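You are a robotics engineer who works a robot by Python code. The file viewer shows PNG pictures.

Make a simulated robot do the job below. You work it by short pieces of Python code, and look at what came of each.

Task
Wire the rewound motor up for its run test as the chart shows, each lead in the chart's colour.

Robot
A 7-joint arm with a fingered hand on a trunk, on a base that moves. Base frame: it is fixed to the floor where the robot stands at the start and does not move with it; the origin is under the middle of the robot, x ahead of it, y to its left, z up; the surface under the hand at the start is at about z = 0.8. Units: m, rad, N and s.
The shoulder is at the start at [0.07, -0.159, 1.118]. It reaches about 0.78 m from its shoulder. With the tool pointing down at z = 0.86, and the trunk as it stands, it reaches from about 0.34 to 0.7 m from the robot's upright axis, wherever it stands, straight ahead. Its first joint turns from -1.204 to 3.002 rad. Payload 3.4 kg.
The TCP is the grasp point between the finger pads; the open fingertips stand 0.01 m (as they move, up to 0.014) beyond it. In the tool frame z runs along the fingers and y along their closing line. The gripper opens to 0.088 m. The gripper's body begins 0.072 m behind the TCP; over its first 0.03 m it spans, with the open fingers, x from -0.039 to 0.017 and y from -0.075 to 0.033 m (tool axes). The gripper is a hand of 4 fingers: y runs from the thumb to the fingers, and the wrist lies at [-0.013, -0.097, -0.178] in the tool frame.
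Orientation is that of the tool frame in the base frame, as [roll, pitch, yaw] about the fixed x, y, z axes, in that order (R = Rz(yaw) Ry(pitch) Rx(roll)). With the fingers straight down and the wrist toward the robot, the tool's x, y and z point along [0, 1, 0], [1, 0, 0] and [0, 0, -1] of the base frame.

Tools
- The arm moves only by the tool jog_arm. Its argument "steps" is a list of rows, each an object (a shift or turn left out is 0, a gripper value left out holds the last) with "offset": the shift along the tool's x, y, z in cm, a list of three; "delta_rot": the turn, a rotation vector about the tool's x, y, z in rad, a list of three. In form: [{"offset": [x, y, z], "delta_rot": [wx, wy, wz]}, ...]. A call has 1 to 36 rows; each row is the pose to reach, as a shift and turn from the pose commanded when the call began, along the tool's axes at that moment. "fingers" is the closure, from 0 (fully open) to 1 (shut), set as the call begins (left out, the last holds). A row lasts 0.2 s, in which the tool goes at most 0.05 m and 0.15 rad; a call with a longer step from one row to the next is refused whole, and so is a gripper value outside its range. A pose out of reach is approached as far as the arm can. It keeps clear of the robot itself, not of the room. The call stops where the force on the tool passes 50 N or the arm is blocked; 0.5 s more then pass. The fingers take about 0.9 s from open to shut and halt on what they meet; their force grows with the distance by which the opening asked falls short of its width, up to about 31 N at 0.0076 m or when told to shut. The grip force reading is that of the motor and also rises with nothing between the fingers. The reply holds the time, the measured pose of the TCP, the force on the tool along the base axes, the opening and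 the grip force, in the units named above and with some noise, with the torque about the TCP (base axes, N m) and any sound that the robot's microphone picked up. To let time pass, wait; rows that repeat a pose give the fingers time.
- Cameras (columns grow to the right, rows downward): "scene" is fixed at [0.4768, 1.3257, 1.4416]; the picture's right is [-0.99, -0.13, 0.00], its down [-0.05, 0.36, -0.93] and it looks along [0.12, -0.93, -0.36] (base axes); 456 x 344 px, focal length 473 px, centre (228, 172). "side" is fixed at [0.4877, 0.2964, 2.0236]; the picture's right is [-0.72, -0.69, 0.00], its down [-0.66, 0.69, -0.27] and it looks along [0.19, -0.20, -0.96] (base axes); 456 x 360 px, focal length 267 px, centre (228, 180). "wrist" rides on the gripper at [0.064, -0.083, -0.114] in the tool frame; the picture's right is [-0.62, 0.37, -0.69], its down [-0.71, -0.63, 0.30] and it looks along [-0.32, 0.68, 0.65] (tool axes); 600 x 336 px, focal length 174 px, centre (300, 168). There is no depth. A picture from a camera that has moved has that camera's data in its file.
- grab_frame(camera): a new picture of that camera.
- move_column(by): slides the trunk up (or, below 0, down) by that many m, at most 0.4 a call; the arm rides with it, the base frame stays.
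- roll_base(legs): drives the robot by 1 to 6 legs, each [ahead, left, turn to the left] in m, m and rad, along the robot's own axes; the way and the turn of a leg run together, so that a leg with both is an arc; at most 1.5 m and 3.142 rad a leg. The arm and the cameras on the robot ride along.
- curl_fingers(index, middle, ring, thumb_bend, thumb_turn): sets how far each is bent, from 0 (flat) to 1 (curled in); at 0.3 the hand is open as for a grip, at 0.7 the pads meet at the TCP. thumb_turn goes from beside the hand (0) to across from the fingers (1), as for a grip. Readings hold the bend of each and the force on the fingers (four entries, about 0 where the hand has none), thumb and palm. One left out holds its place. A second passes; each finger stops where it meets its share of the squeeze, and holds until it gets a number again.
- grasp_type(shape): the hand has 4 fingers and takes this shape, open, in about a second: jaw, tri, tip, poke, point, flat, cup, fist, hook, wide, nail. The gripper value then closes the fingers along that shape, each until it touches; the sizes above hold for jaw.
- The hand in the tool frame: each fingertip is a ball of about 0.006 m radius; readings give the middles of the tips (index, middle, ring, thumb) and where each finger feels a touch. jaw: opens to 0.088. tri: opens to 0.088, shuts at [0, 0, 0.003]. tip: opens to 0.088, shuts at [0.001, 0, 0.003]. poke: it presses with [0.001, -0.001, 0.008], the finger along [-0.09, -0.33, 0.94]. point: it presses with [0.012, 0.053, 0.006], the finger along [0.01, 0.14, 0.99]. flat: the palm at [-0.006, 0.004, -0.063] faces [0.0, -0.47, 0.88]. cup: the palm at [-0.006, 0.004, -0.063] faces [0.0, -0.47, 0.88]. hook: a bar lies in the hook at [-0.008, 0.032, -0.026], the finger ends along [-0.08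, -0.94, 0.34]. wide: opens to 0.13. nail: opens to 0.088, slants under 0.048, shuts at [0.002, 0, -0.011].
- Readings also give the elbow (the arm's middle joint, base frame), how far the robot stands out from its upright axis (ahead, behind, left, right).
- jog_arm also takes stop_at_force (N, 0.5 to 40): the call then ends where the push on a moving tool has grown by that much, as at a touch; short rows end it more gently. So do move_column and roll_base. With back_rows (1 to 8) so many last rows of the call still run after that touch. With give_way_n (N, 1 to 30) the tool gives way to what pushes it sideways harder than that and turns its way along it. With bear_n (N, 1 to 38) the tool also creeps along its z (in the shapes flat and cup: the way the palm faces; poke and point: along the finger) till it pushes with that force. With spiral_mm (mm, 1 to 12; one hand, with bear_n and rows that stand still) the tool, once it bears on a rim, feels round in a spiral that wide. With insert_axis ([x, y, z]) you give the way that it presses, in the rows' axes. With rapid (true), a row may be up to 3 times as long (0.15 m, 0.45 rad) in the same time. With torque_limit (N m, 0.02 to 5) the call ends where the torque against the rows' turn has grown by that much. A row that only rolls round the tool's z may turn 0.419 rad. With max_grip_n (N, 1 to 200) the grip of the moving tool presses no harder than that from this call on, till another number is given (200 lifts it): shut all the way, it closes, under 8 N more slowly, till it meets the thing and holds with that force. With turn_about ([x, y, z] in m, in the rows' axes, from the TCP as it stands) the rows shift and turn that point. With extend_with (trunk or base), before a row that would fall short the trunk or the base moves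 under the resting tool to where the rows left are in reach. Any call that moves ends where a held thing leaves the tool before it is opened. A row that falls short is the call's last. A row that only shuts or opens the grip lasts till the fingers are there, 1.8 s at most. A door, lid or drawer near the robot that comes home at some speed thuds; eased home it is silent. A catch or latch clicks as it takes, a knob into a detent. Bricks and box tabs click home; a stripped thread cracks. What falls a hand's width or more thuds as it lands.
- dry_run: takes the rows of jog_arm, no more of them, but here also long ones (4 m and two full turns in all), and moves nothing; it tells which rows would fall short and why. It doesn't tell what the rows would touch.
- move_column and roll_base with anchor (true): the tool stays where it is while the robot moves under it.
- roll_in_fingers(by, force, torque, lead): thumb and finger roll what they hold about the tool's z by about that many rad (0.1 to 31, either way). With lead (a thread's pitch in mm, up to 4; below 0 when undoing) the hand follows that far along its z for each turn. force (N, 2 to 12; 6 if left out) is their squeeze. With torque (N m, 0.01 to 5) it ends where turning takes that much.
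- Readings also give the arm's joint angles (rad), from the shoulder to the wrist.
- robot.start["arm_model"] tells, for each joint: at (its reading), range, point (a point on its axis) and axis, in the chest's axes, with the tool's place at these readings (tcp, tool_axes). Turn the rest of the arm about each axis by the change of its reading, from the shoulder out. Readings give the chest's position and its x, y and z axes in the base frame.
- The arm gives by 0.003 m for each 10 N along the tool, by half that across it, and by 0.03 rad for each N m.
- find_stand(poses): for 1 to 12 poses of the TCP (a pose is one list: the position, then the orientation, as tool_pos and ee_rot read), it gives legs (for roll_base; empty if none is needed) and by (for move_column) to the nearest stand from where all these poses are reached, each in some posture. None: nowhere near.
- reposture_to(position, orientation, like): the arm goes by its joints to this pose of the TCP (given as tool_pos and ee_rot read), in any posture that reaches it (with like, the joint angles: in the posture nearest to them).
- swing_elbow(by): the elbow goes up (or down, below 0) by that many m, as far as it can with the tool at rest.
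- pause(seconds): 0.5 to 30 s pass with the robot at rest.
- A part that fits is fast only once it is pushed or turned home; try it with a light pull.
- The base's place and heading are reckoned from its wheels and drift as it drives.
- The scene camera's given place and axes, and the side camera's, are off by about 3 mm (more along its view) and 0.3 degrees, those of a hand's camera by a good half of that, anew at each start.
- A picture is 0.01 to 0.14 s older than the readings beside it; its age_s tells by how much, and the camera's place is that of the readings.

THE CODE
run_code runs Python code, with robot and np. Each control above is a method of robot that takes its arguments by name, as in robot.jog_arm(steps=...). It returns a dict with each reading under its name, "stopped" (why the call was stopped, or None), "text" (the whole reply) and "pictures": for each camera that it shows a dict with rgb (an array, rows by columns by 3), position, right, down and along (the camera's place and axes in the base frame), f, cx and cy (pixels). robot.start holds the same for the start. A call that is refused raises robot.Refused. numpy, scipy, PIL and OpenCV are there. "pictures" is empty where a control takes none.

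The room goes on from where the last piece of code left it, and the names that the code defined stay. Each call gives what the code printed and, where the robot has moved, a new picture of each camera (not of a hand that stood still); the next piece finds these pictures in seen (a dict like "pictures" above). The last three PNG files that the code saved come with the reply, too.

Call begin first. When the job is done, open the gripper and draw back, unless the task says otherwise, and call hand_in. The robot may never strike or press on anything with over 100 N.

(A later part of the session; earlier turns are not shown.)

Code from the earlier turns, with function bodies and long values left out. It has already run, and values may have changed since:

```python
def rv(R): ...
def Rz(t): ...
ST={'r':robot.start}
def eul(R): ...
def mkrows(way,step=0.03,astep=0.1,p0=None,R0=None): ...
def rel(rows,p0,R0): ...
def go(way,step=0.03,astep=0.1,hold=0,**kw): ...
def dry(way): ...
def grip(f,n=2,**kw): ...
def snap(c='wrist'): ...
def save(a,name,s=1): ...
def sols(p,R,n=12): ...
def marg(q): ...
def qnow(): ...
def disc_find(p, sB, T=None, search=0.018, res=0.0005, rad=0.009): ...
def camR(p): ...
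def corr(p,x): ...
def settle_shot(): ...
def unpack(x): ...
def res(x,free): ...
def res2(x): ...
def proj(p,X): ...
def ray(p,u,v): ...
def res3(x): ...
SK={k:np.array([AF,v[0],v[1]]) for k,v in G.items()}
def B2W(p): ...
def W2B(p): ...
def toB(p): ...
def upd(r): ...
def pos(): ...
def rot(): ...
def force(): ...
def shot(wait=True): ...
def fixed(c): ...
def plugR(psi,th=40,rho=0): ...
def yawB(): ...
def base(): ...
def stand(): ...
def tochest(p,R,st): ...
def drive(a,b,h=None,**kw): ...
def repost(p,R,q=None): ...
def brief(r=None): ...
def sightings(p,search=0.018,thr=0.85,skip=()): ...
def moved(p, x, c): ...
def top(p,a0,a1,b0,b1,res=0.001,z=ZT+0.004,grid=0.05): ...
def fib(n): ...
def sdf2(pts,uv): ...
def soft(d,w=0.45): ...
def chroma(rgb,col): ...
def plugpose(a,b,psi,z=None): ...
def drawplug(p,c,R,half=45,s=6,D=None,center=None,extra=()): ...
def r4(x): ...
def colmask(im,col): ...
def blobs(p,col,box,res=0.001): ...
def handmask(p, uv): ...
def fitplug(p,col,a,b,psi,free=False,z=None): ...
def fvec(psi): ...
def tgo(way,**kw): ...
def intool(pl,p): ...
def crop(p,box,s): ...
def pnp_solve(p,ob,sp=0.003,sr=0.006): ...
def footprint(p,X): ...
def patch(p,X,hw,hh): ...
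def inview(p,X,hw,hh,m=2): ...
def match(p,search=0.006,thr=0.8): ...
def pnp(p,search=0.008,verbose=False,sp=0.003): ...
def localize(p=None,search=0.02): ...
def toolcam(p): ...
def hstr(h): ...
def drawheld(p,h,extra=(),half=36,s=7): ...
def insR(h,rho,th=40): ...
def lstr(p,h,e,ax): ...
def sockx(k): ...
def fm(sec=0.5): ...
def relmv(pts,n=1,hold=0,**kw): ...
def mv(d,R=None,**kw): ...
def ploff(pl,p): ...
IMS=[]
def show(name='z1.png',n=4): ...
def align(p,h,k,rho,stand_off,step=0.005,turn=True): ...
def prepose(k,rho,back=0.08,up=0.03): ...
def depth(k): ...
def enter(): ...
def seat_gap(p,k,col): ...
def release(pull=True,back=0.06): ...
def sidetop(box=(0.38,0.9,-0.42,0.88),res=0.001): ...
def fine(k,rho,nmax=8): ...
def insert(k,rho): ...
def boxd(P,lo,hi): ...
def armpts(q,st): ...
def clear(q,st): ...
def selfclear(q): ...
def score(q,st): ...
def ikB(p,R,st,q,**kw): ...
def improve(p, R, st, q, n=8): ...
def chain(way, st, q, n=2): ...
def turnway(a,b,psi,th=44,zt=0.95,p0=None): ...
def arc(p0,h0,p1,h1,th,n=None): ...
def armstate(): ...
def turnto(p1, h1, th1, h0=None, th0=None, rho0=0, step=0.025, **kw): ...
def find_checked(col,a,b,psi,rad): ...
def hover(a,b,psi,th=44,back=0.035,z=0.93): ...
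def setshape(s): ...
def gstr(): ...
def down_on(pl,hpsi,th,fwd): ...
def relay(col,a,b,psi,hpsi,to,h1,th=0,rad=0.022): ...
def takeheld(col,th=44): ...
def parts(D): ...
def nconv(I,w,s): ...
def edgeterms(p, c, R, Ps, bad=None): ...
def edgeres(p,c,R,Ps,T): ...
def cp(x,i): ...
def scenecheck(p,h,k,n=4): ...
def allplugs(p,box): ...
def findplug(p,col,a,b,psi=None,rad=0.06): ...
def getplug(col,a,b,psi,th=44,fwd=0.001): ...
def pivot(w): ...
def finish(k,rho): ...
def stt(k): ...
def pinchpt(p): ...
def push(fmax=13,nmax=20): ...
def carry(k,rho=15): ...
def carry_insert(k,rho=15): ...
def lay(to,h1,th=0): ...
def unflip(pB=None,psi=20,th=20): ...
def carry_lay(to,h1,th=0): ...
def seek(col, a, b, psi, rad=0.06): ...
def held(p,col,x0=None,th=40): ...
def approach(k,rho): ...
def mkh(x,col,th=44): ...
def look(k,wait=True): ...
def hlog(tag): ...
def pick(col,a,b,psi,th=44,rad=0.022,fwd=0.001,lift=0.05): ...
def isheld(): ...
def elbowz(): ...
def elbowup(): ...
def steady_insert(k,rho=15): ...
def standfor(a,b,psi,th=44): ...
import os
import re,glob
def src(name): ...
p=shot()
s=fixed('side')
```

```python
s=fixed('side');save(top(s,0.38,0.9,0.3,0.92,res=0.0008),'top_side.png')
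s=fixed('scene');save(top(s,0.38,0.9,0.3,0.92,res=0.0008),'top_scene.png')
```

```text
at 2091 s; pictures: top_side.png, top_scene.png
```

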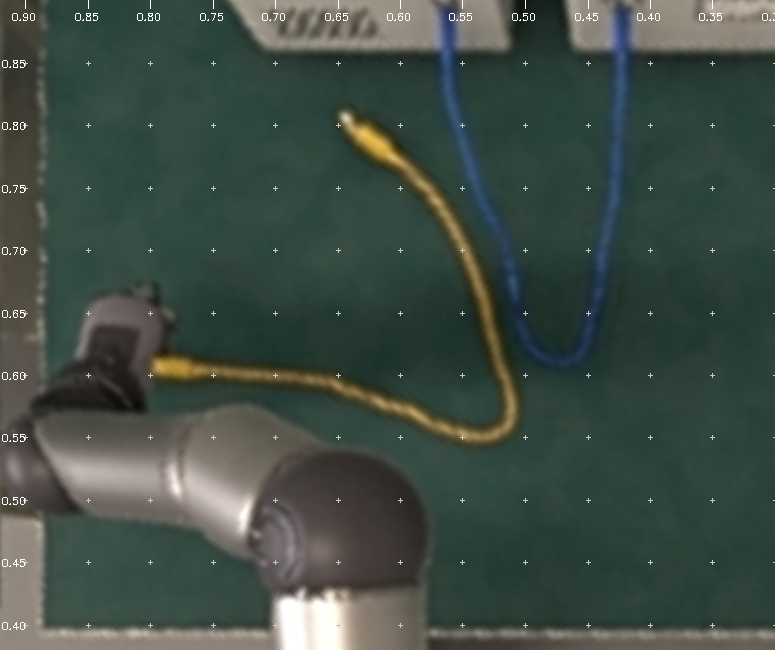

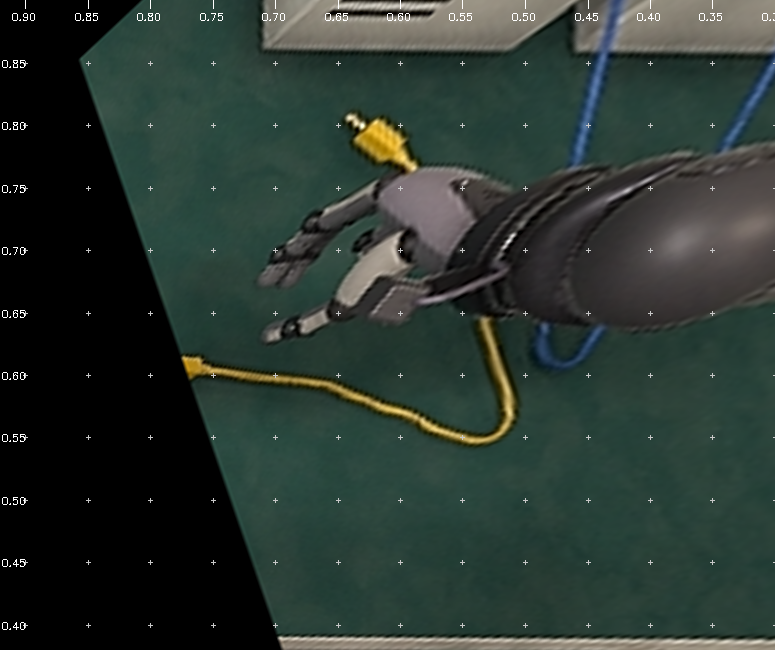

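```python
mv([0,0,0.04]);drive(0.18,0.72);localize()
turnto([0.72,0.64,0.93],52,0,step=0.02)
p=shot();pl=findplug(p,'y',0.788,0.622,50,0.03);print(pl['c'],pl['psi'],pl['rms'])
IMS.append(drawplug(p,pl['c'],pl['R'],40,4));show();brief()
```

```text
base [ 0.181  0.718 -0.143] None
localize: only 1
[0.79   0.6209 0.806 ] 51.84907159364513 0.11647469769065145
t 2096.5 P [0.7185 0.639  0.9314] F [ 0.3  0.2 -0. ] open 0.0271 gf 0.1 q [ 1.94  0.35  0.8   1.74  1.2   1.18 -1.  ] stop None
at 2097 s; pictures: scene, wrist, side, z1.png
```

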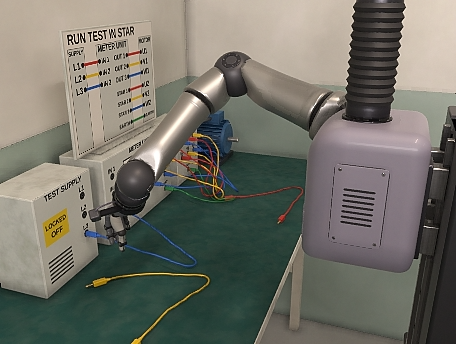

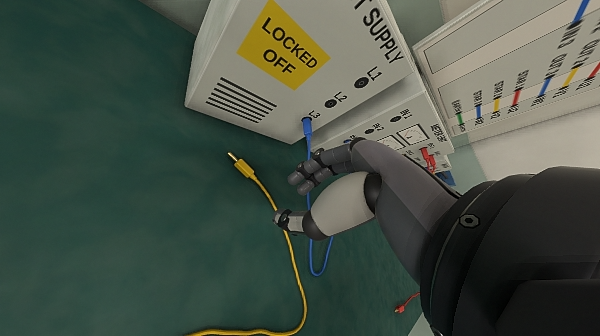

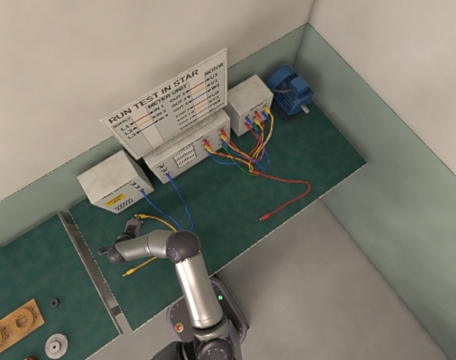

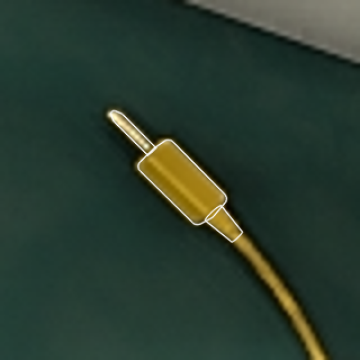

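```python
localize()
nx=relay('y',0.790,0.621,52,52,(0.745,0.67),32);brief()
nx=seek('y',*nx,rad=0.04);getplug('y',*nx);brief();show()
```

```text
localize good 11 of 12 shift mm [-0.6  0.7  0.3] yaw -0.27
plug y [0.7892 0.6214] 51.6 rms 0.1
down: off mm [0.4 2.  2.5] dyaw 0.1 F [0.7 0.2 1.7] clear 0.067 self 0.172 marg 0.58
laid z 0.8098 stop True
t 2122.1 P [0.7448 0.6695 0.8797] F [ 0.7  0.  -0.1] open 0.0233 gf 0.0 q [ 1.72  0.11  0.83  1.32  1.37  1.3  -0.85] stop None
seek [0.744 0.672] 30 rms 0.11
plug y [0.7421 0.6713] 29.7 rms 0.11
down: off mm [0.3 0.4 1.7] dyaw -1.5 F [ 0.2 -0.1  0.4] clear 0.027 self 0.174 marg 0.64
scissor [np.float64(-0.5), np.float64(-0.5), np.float64(0.9), np.float64(0.9)]
held mm [-0.3  0.3  2.9] yaw/pitch/roll [ 1.3 -0.9 -6.1] rms 0.11 open 0.0058 ff [13.3, 0.1, 13.4] idx [1.6 9.  2.7] thumb [ 2.6 -9.7  3.1]
t 2144.3 P [0.7462 0.6682 0.8584] F [-0.1 -0.2 -0.2] open 0.0058 gf 13.8 q [1.65 0.29 0.7  1.72 0.46 1.21 0.24] stop None
   ! touch: [[0.0021, 0.0054, 0.0028], -, -, [0.0023, -0.0063, 0.0041]]
at 2144 s; pictures: scene, wrist, side, z1.png
```

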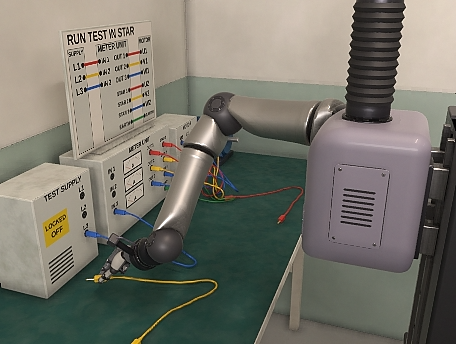

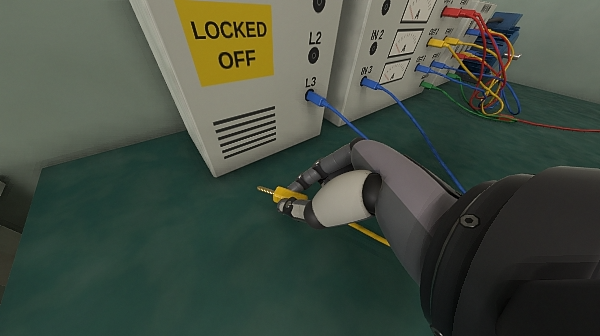

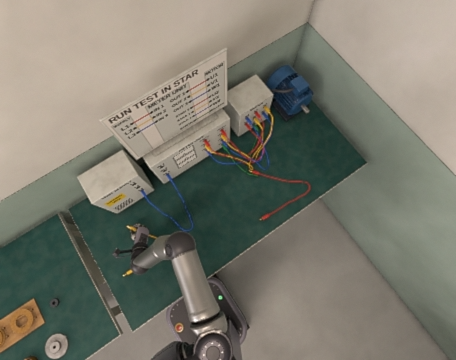

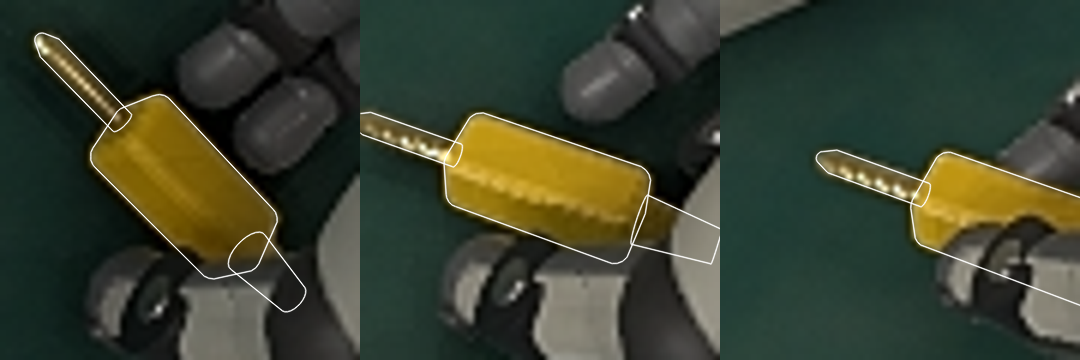

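```python
turnto([0.70,0.65,0.95],15,44,step=0.015)
turnto([0.66,0.56,0.97],0,44,step=0.015);hlog('mid')
drive(0.19,0.66);localize()
turnto([0.725,SK['IN2'][1]+0.015,SK['IN2'][2]+0.025],0,44,step=0.015);hlog('pre');brief();show()
```

```text
mid ypr [ 0. -2. -4.] dx -0.7 rms 0.09 | base [ 0.192  0.663 -0.526] None
localize good 23 of 23 shift mm [1.6 0.5 0.9] yaw 0.3
pre ypr [-0. -4. -5.] dx -0.7 rms 0.09 | t 2153.4 P [0.7265 0.4368 0.9627] F [-0.  -0.3 -0.1] open 0.0054 gf 13.6 q [1.96 0.69 0.68 2.01 0.75 1.46 0.23] stop None
   ! touch: [[0.0024, 0.0071, 0.0031], -, -, [0.002, -0.0055, 0.0032]]
at 2153 s; pictures: scene, wrist, side
```

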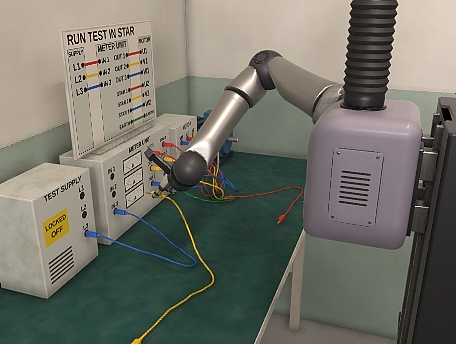

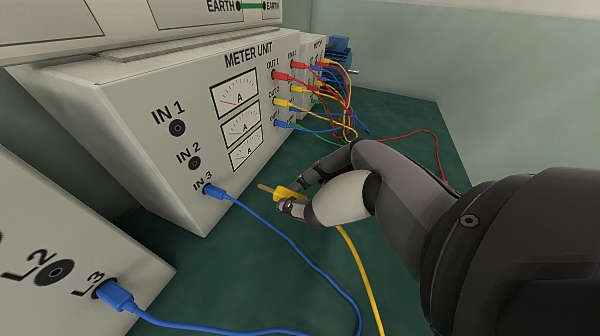

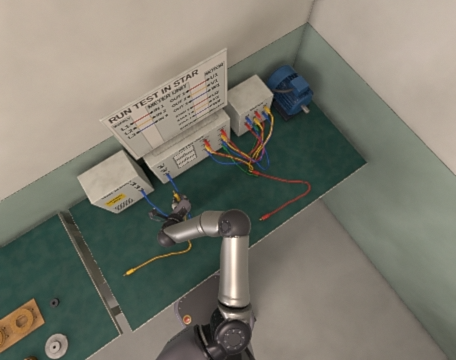

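```python
steady_insert('IN2',15);brief();show()
```

```text
localize good 17 of 19 shift mm [-0.  -0.5  0.5] yaw -0.1
held mm [-0.4  0.4  3. ] yaw/pitch/roll [-0.2 -4.8 -2.3] rms 0.09 F [-0.4 -0.4 -0.3]
held mm [0.  0.5 3.5] yaw/pitch/roll [  2.4 -13.6  -7.1] rms 0.16 F [-0.1  0.3 -0.2]
fine -6.3,-0.7,-5.4/-2,-10 -5.9,-0.2,-0.0/0,0 -2.9,-0.1,-0.3/-0,-1 -2.8,-0.2,-0.4/-0,-1 | held mm [-0.1  0.4  3. ] yaw/pitch/roll [-3.  -3.6 -2.3] rms 0.15 pnp 7 cam a 0.8
enter [5.6 0.6 0.8] [-0.7  0.   0.6] stop
push depth/F(off): 7/3,0.2,0.2(2) 8/8,-0.1,0.8(2) 12/6,0.5,0.6(2) 13/8,0.9,1.2(2) 15/8,-0.4,-0.2(1) 15/10,-0.7,-0.2(1) 19/8,0.3,-0.6(1) 20/10,1.0,0.2(1) 20/13,1.1,0.6(1) 20/13,-0.3,1.0(2)
released IN2 pull N 1.2 gap mm 0.1 pnp 4
t 2199.5 P [0.7898 0.4062 0.9831] F [-0.2  0.4  0.1] open 0.0259 gf 0.0 q [ 2.04  0.8   0.71  1.76  0.98  1.06 -0.11] stop None
at 2199 s; pictures: scene, wrist, side, z1.png
```

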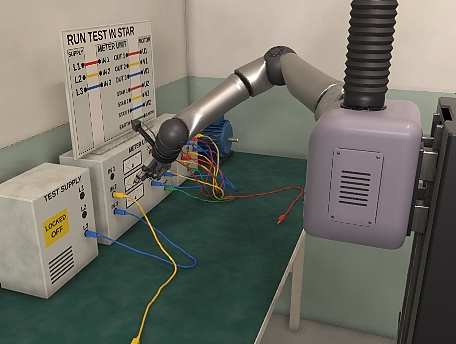

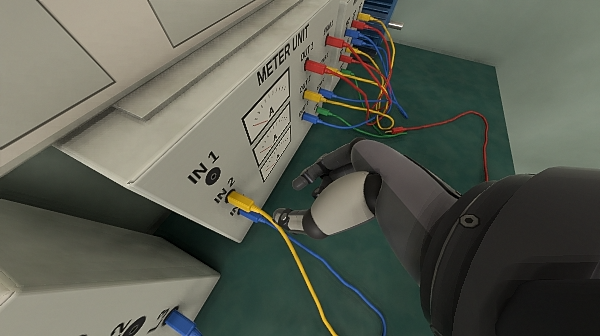

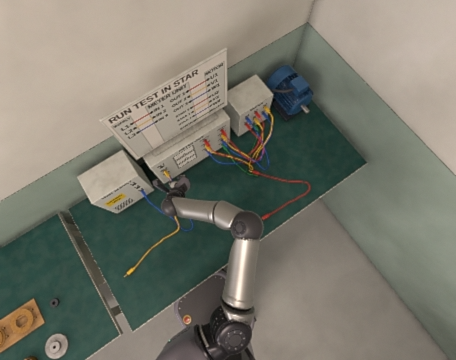

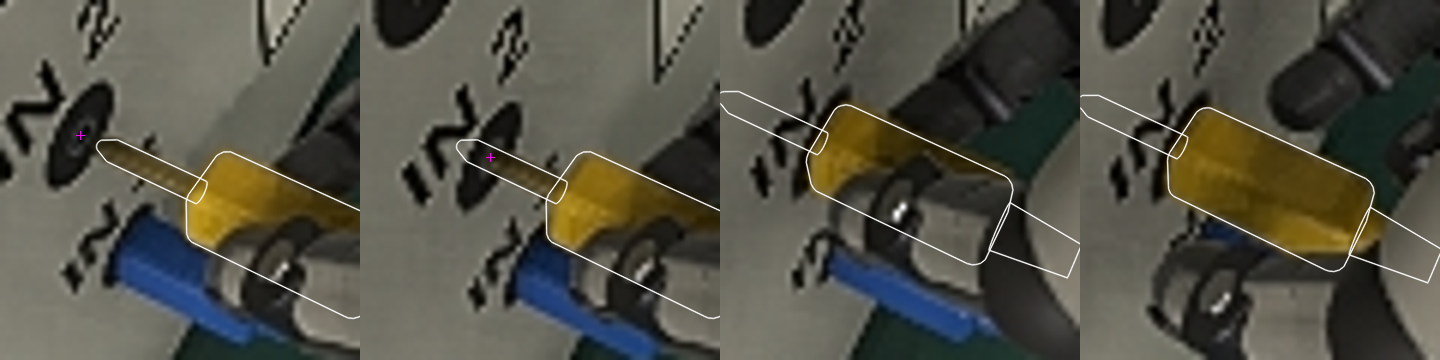

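```python
mv([-0.08,0.03,0.03]);turnto([0.62,0.55,1.0],20,44,step=0.02)
drive(0.12,0.72);localize()
s=fixed('side');save(top(s,0.38,0.9,0.3,0.92,res=0.001),'top_side.png')
nx=seek('y',0.607,0.78,85,rad=0.05);print(nx);brief()
```

```text
base [ 0.118  0.72  -0.444] None
localize good 20 of 21 shift mm [0.9 1.6 1.2] yaw -0.2
seek [0.61  0.783] 98 rms 0.12
(np.float64(0.6103330988518142), np.float64(0.78272581839557), np.float64(97.50286991941348))
t 2210.2 P [0.6003 0.7146 0.856 ] F [-0.4 -0.2 -0.3] open 0.0259 gf 0.1 q [ 1.68  0.59  0.6   1.9  -0.47  0.58  0.15] stop None
at 2210 s; pictures: scene, wrist, side, top_side.png
```

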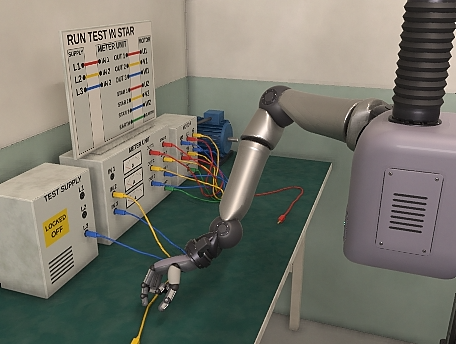

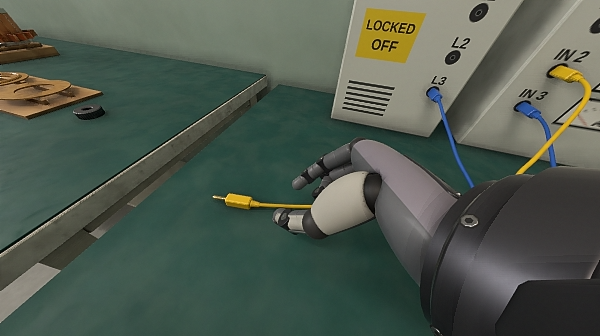

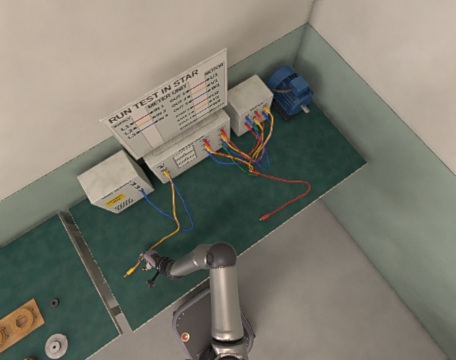

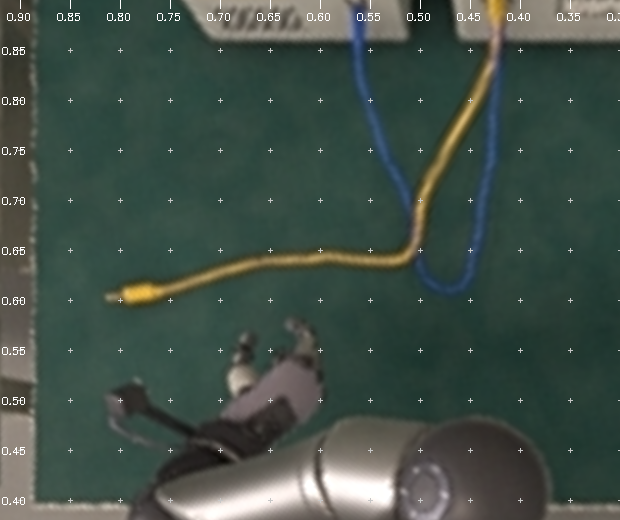

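```python
getplug('y',*nx);brief();show()
```

```text
plug y [0.6114 0.7826] 97.4 rms 0.12
down: off mm [-0.1 -0.6  2.3] dyaw -0.2 F [-0.2 -0.3  0.2] clear 0.026 self 0.186 marg 0.83
scissor [np.float64(-0.4), np.float64(0.5), np.float64(6.6), np.float64(7.0)]
open 0.0001 ff [0.1, 0.1, 0.0] idx [  5.4 -19.   -7.5] thumb [-1.5 13.9 -6.9]
Traceback (most recent call last):
  File "code114", line 1, in <module>
    getplug('y',*nx);brief();show()
    ~~~~~~~^^^^^^^^^
RuntimeError: not held
at 2228 s; pictures: scene, wrist, side, z1.png
```

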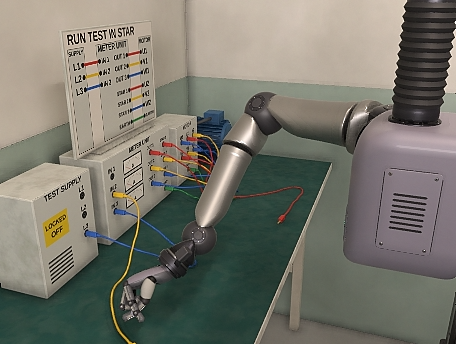

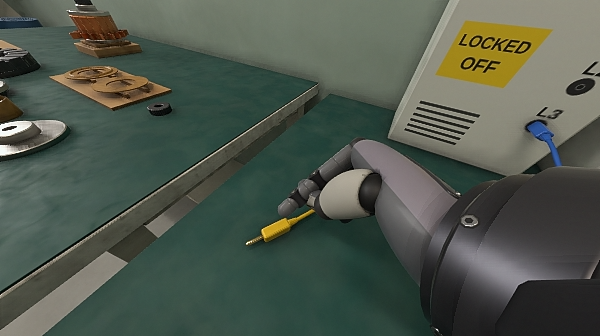

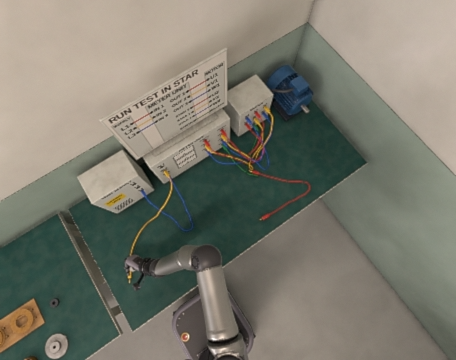

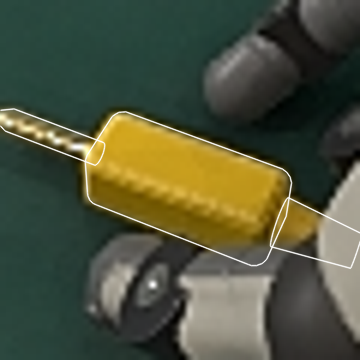

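```python
grip(0.7,3);mv([0,-0.03,0.05],step=0.015);brief()
p=shot();save(top(p,0.45,0.85,0.5,0.92,res=0.0007),'top.png')
s=fixed('side');save(top(s,0.38,0.9,0.3,0.92,res=0.001),'top_side.png')
print(blobs(p,'y',(0.45,0.75,0.7,0.9)))
```

```text
t 2231.0 P [0.6123 0.7487 0.9078] F [ 0.1 -0.9  0.1] open 0.025 gf 0.1 q [ 1.81  0.56  0.66  1.86 -0.55  0.31  0.2 ] stop None
[(np.float64(0.6015330661322646), np.float64(0.789703406813627), np.float64(148.84807365655172))]
at 2232 s; pictures: scene, wrist, side, top.png, top_side.png
```

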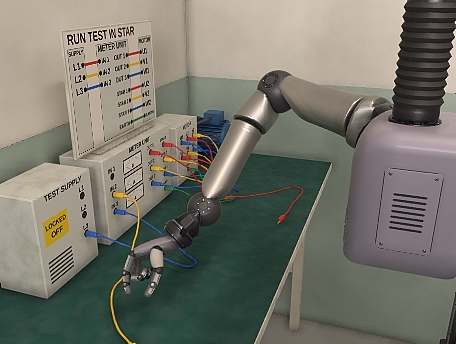

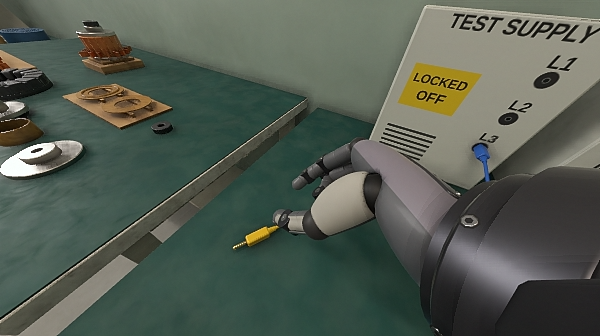

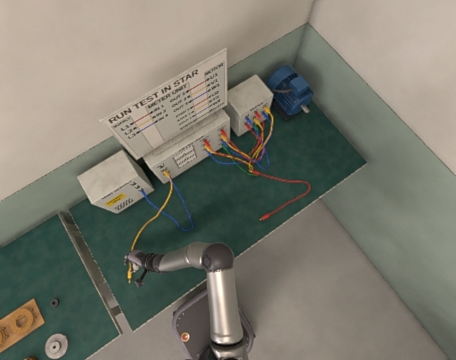

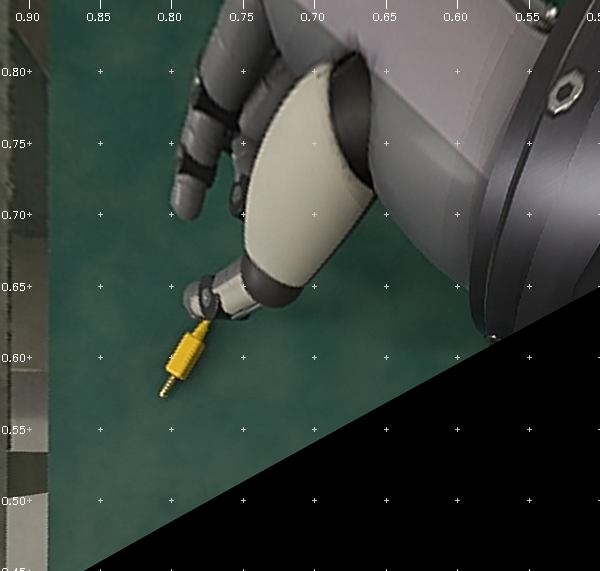

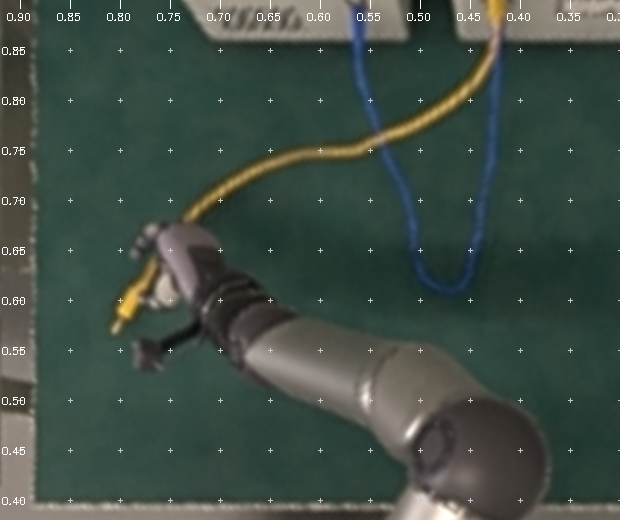

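```python
turnto([0.60,0.76,0.93],97,0,step=0.02);brief();print(armstate())
way=[([0.6015,0.79,0.9],plugR(120,0,0)),([0.6015,0.79,0.88],plugR(149,0,0)),([0.6015,0.79,0.808],plugR(149,0,0))]
print(dry([(np.array(w[0]),w[1]) for w in way]))
print([j['range'] for j in robot.start['arm_model']['joints']] if 'joints' in robot.start['arm_model'] else robot.start['arm_model'])
```

```text
t 2234.6 P [0.5991 0.7613 0.9294] F [0.2 0.7 0.3] open 0.025 gf 0.1 q [ 2.25 -0.11  0.52  1.93  0.97  0.54 -0.88] stop None
clear 0.186 self 0.114 marg 0.29
every row is in reach
fingertips at the last pose, as now bent (base frame): [[0.758, 0.676, 0.806], [0.749, 0.654, 0.849], [0.757, 0.643, 0.855], [0.732, 0.647, 0.806]]
{'at': [2.96043, 0.11886, -0.88785, 1.47288, 0.62483, -1.0945, -1.06657], 'range': [[-1.15192, 2.96706], [-0.40143, 2.56563], [-2.56563, 2.56563], [0.03491, 2.51327], [-2.86234, 2.86234], [-2.00713, 2.00713], [-3.00197, 3.00197]], 'point': [[0.0698, -0.0906, 0.0004], [0.0698, -0.1572, 0.0005], [0.0848, -0.1671, 0.0825], [0.1371, -0.212, 0.268], [0.1983, -0.286, 0.2864], [0.3213, -0.4407, 0.2652], [0.3544, -0.4408, 0.2213]], 'axis': [[0.0, -1.0, 0.0014], [0.9837, -0.0003, -0.1799], [0.1787, -0.1172, 0.9769], [0.7765, 0.6265, -0.0669], [0.6188, -0.7783, -0.1064], [-0.6993, -0.4841, -0.526], [0.6018, -0.0015, -0.7986]], 'slides': [False, False, False, False, False, False, False], 'tcp': [0.4182, -0.4284, 0.0874], 'tool_axes': [[0.0, 1.0, -0.0019], [1.0, 0.0, 0.0], [0.0, -0.0019, -1.0]]}
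at 2235 s; pictures: scene, wrist, side
```

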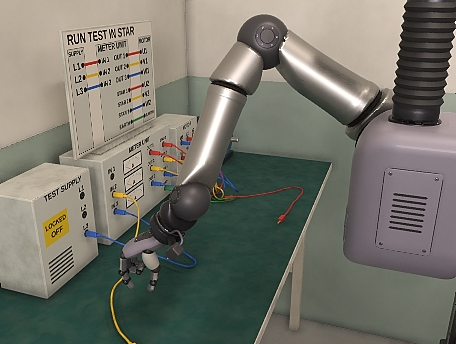

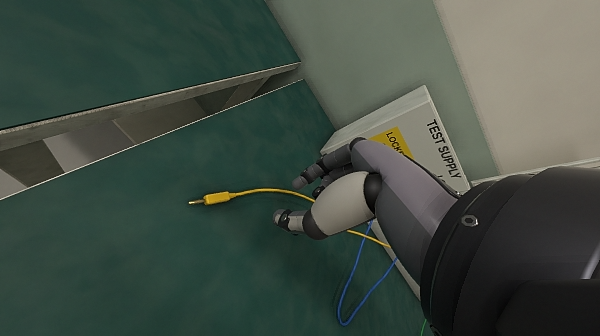

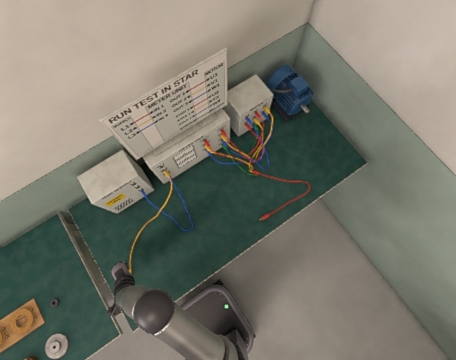

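```python
nx=relay('y',0.6015,0.79,149,149,(0.67,0.69),45);brief()
nx=seek('y',*nx,rad=0.06);print(nx);show()
```

```text
plug y [0.6018 0.7916] 149.7 rms 0.14
down: off mm [-1.4 -0.   0.5] dyaw 1.0 F [-0.1  0.2  0.6] clear 0.065 self 0.169 marg 0.51
laid z 0.8102 stop True
t 2268.8 P [0.6711 0.6893 0.8815] F [ 0.4 -0.4  0.3] open 0.027 gf 0.0 q [ 1.9  -0.06  0.56  1.44  1.5   1.   -0.86] stop None
seek [0.665 0.698] 37 rms 0.11
(np.float64(0.6649390494278057), np.float64(0.6984611615654412), np.float64(36.90592953417145))
at 2274 s; pictures: scene, wrist, side, z1.png
```

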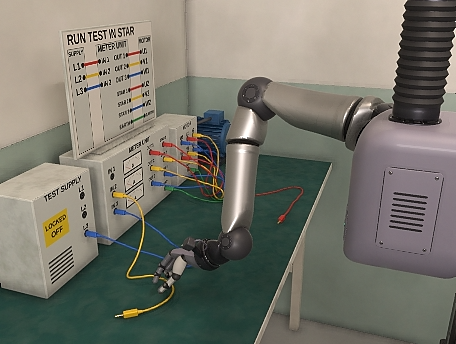

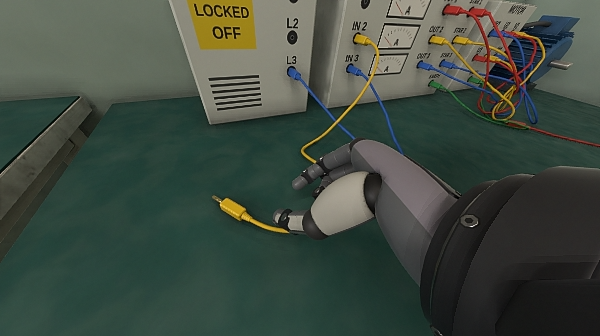

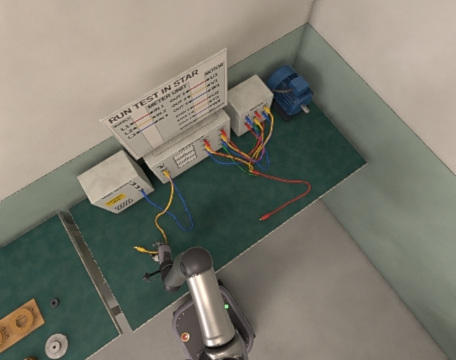

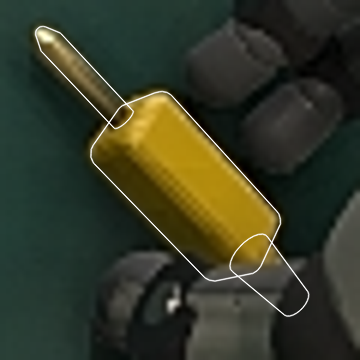

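```python
t=src('pick')[1].replace('abs(dx())>7','abs(dx())>4.5')
open('lib31.py','w').write(t+'\n');exec(t)
getplug('y',*nx);brief();show()
```

```text
plug y [0.6636 0.6983] 36.8 rms 0.11
down: off mm [-0.3  0.2  1.1] dyaw -0.1 F [ 0.3 -0.1  0.5] clear 0.027 self 0.169 marg 0.52
scissor [np.float64(0.5), np.float64(0.0), np.float64(2.5), np.float64(2.8)]
held mm [-0.   0.3  0.7] yaw/pitch/roll [ 3.7  1.3 -5.3] rms 0.12 open 0.0056 ff [13.6, 0.1, 13.6] idx [0.6 9.1 4.5] thumb [-1.8 -9.3  2.1]
t 2289.8 P [0.6625 0.6966 0.8617] F [-0.3  0.2 -0. ] open 0.0056 gf 13.8 q [1.73 0.16 0.58 1.79 0.46 1.16 0.36] stop None
   ! touch: [[0.0001, 0.0062, 0.0035], -, -, [-0.0016, -0.0054, 0.0019]]
at 2290 s; pictures: scene, wrist, side, z1.png
```

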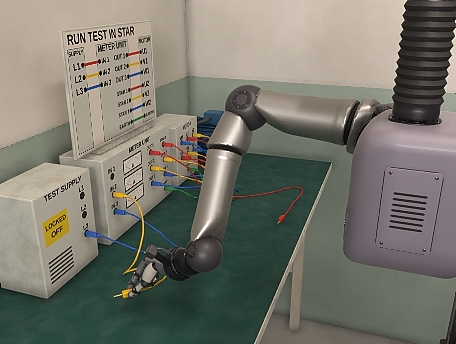

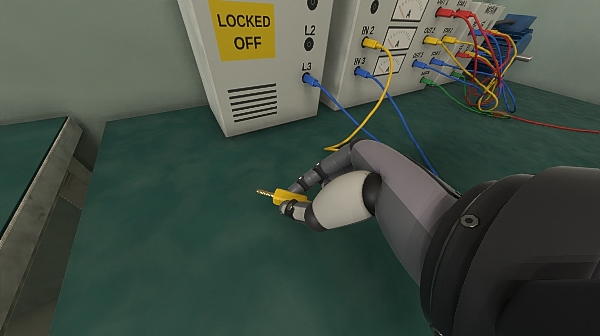

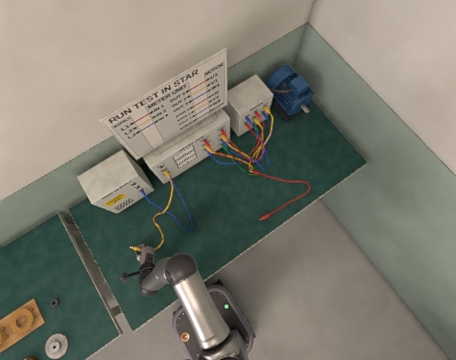

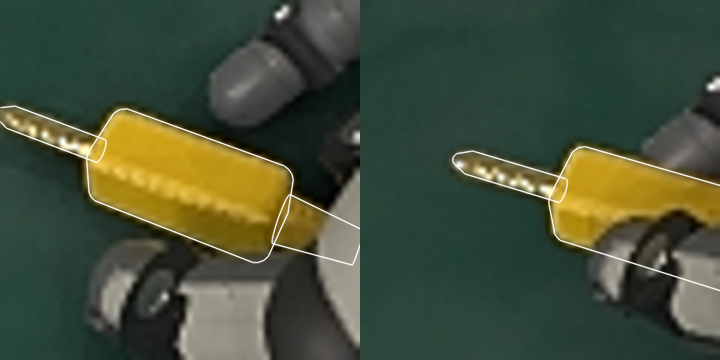

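```python
turnto([0.62,0.66,0.92],20,44,step=0.015);hlog('a')
turnto([0.58,0.58,0.96],0,44,step=0.015);hlog('b')
drive(0.19,0.72);localize()
turnto([0.725,SK['L2'][1]+0.015,SK['L2'][2]+0.025],0,44,step=0.015);hlog('pre');brief();show()
```

```text
a ypr [ 5.  0. -6.] dx 2.4 rms 0.11 | b ypr [ 6. -1. -9.] dx 2.4 rms 0.12 | base [ 0.189  0.72  -0.587] None
localize good 22 of 22 shift mm [-1.5 -2.5  0.4] yaw 0.14
pre ypr [ 4. -1. -6.] dx 1.5 rms 0.09 | t 2299.1 P [0.7261 0.5663 0.9606] F [ 0.2 -0.1 -0.2] open 0.0053 gf 14.4 q [1.96 0.38 0.69 1.93 0.96 1.47 0.37] stop None
   ! touch: [[0.0002, 0.0062, 0.0024], -, -, [0.0003, -0.0058, 0.003]]
at 2299 s; pictures: scene, wrist, side
```

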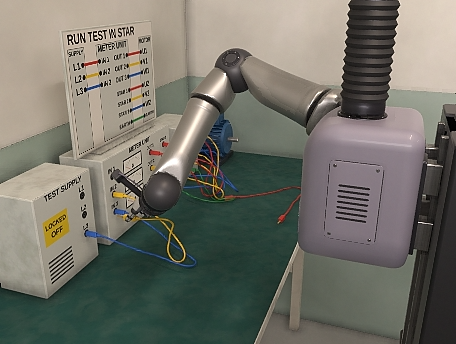

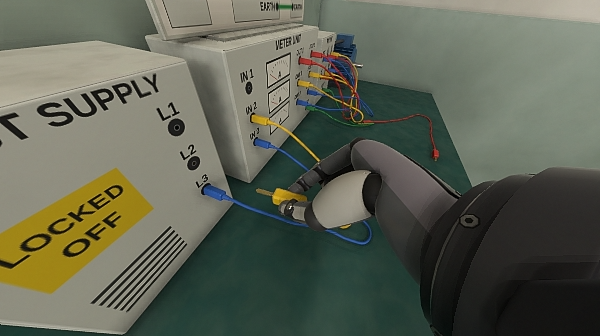

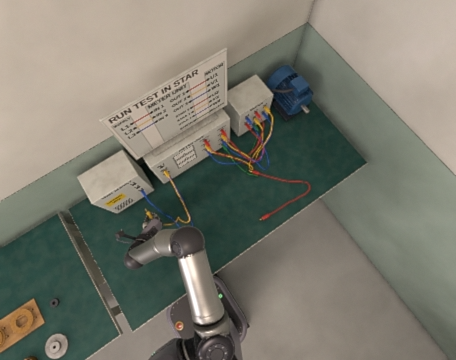

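```python
steady_insert('L2',15);brief();show()
```

```text
localize good 16 of 16 shift mm [ 0.6 -0.2  1.5] yaw -0.04
held mm [-0.5  0.8  1.6] yaw/pitch/roll [ 11.6  -6.9 -10.1] rms 0.17 F [ 0.5 -0.2 -0. ]
held mm [-0.1  0.6  1.2] yaw/pitch/roll [ 4.   1.5 -2.9] rms 0.11 F [ 0.  -0.2 -0.1]
fine -4.7,-0.1,-1.0/-0,-1 -3.4,1.2,0.1/2,-1 -3.3,0.1,0.0/0,-0 -3.3,0.3,0.4/0,0 | held mm [0.2 0.6 0.3] yaw/pitch/roll [ 4.4  1.4 -2.3] rms 0.11 pnp 7 cam a 0.795
enter [ 5.9 -1.8  0.6] [-1.8 -1.2 -0.1] 
push depth/F(off): 6/1,-2.5,-0.1(4) 7/1,-1.7,-0.2(2) 7/2,-2.8,-0.8(3) 7/3,-3.3,-0.4(3) 8/4,-2.8,-0.8(2) 9/5,-1.7,0.9(2) 9/5,-3.5,0.4(3) 9/5,-1.4,1.0(2) 10/8,-0.7,-0.2(3) 10/8,-3.1,-0.4(4) 12/2,-3.4,-0.1(3) 12/3,-2.3,-0.8(2) 13/5,-0.5,-0.5(2) 13/8,-0.9,0.1(2) 14/11,-0.0,0.1(2) 14/12,1.0,-0.1(2) 15/14,1.6,0.8(2) 15/14,1.8,0.6(1) 15/13,0.0,0.2(2) 16/12,-0.7,-1.3(2)
Traceback (most recent call last):
  File "code120", line 1, in <module>
    steady_insert('L2',15);brief();show()
    ~~~~~~~~~~~~~^^^^^^^^^
RuntimeError: not home
at 2342 s; pictures: scene, wrist, side, z1.png
```

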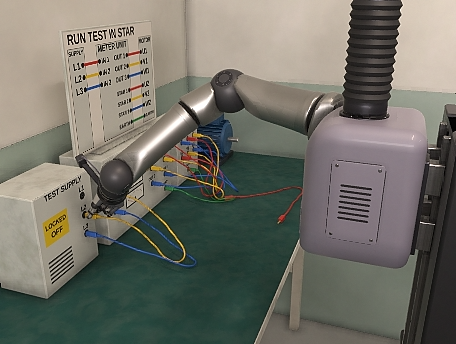

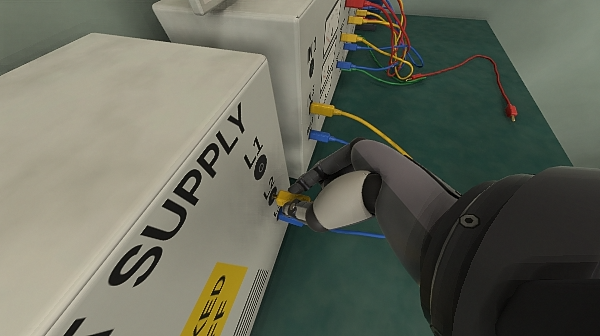

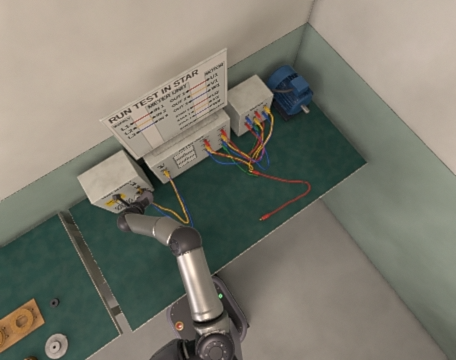

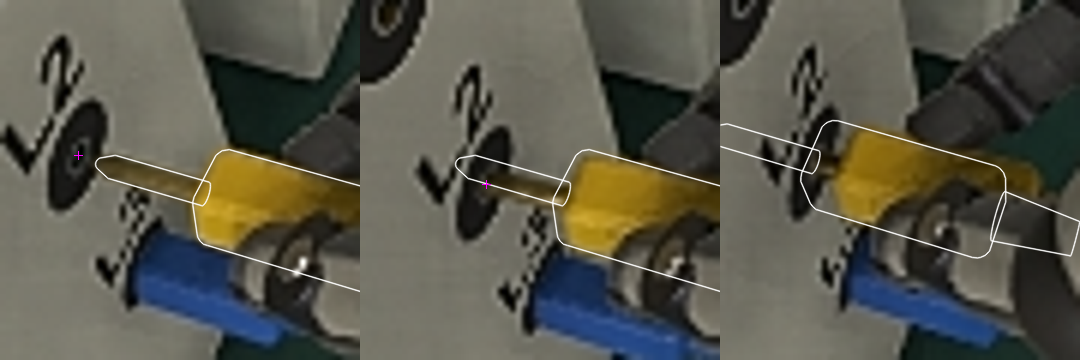

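```python
print(gstr());ok=push(fmax=14,nmax=14);print(ok,gstr());brief();show()
```

```text
open 0.0051 ff [29.1, 0.0, 28.2] idx [1.2 7.6 2.5] thumb [-4.6 -8.7  2.2]
push depth/F(off): 17/13,-0.6,0.7(2) 17/14,0.8,0.1(1) 20/9,-0.3,-0.1(1) 21/11,0.5,0.4(1) 21/15,-0.3,-1.4(1) 21/14,-0.2,0.3(1)
True open 0.0051 ff [28.6, 0.1, 28.7] idx [1.2 7.6 2.5] thumb [-3.9 -8.5  2.8]
t 2349.3 P [0.8501 0.548  0.9393] F [-13.7  -0.2   0.3] open 0.0051 gf 31.1 q [1.78 0.35 0.76 1.31 1.1  1.08 0.1 ] stop None
   ! touch: [[0.0, 0.0059, 0.0022], -, -, [-0.0027, -0.0054, 0.0018]]
at 2349 s; pictures: scene, wrist, side, z1.png
```

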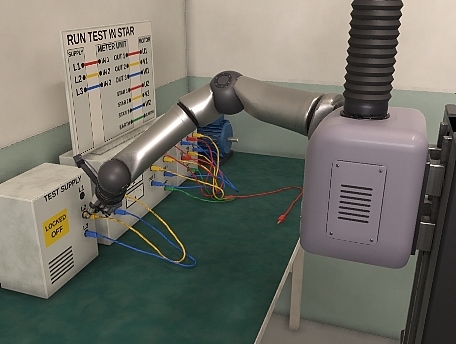

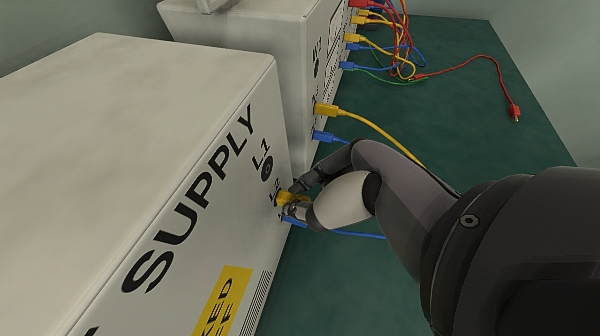

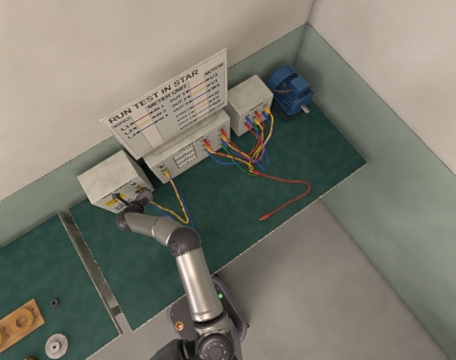

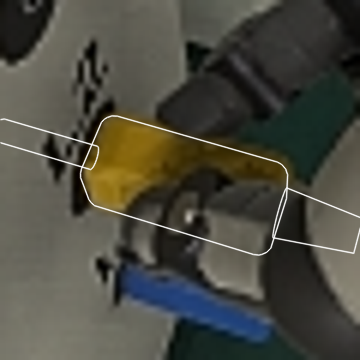

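```python
release();ST['h']=0;mv([-0.08,0.03,0.03]);brief();show()
turnto([0.62,0.5,1.02],0,44,step=0.02)
drive(0.03,0.40);localize()
s=fixed('side');save(top(s,0.36,0.9,-0.3,0.6,res=0.001),'top_side.png');brief()
```

```text
released L2 pull N 2.5 gap mm 0.5 pnp 5
t 2365.5 P [0.7068 0.5717 1.0116] F [ 0.4  1.  -0.4] open 0.0262 gf 0.1 q [2.13 0.56 0.77 2.1  1.08 1.4  0.42] stop None
base [0.032 0.394 0.603] None
localize good 10 of 10 shift mm [ 4.1  3.5 -0.4] yaw 0.3
t 2370.4 P [0.4664 0.1863 1.0189] F [-0.1  0.2 -0.2] open 0.0262 gf 0.0 q [2.31 0.72 0.51 2.49 0.88 1.6  0.42] stop None
at 2370 s; pictures: scene, wrist, side, z1.png, top_side.png
```

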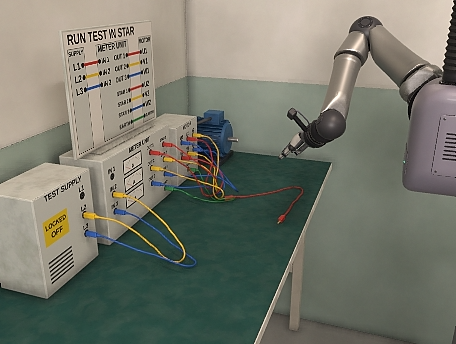

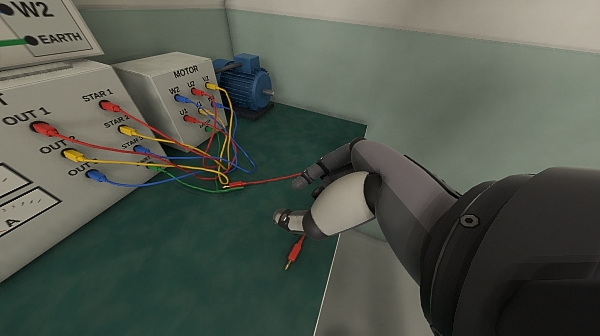

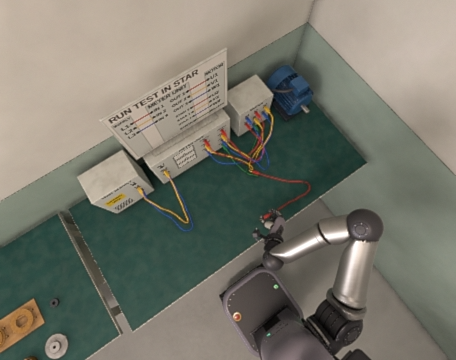

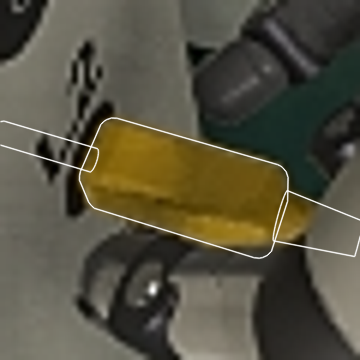

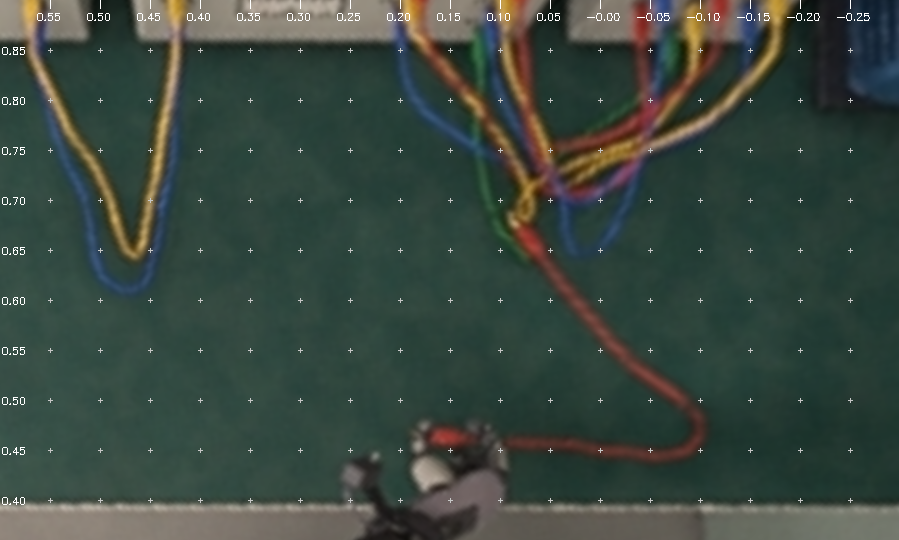

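```python
turnto([0.56,0.06,0.92],0,44,step=0.02)
p=shot();save(top(p,0.55,0.80,-0.08,0.22,res=0.0004),'top.png');brief()
u=proj(p,np.array([[0.665,0.075,0.806]]))[0];print(u)
save(crop(p,(int(u[0])-70,int(u[1])-60,int(u[0])+70,int(u[1])+50),7),'wrist_big.png')
save(crop(fixed('scene'),(160,130,310,230),7),'scene_big.png')
```

```text
t 2373.3 P [0.5578 0.0602 0.9196] F [ 0.  -0.2 -0.3] open 0.0262 gf 0.1 q [2.07 0.82 0.29 1.95 0.54 1.16 0.32] stop None
[215.7781 226.6571]
at 2373 s; pictures: scene, wrist, side, top.png, wrist_big.png, scene_big.png
```

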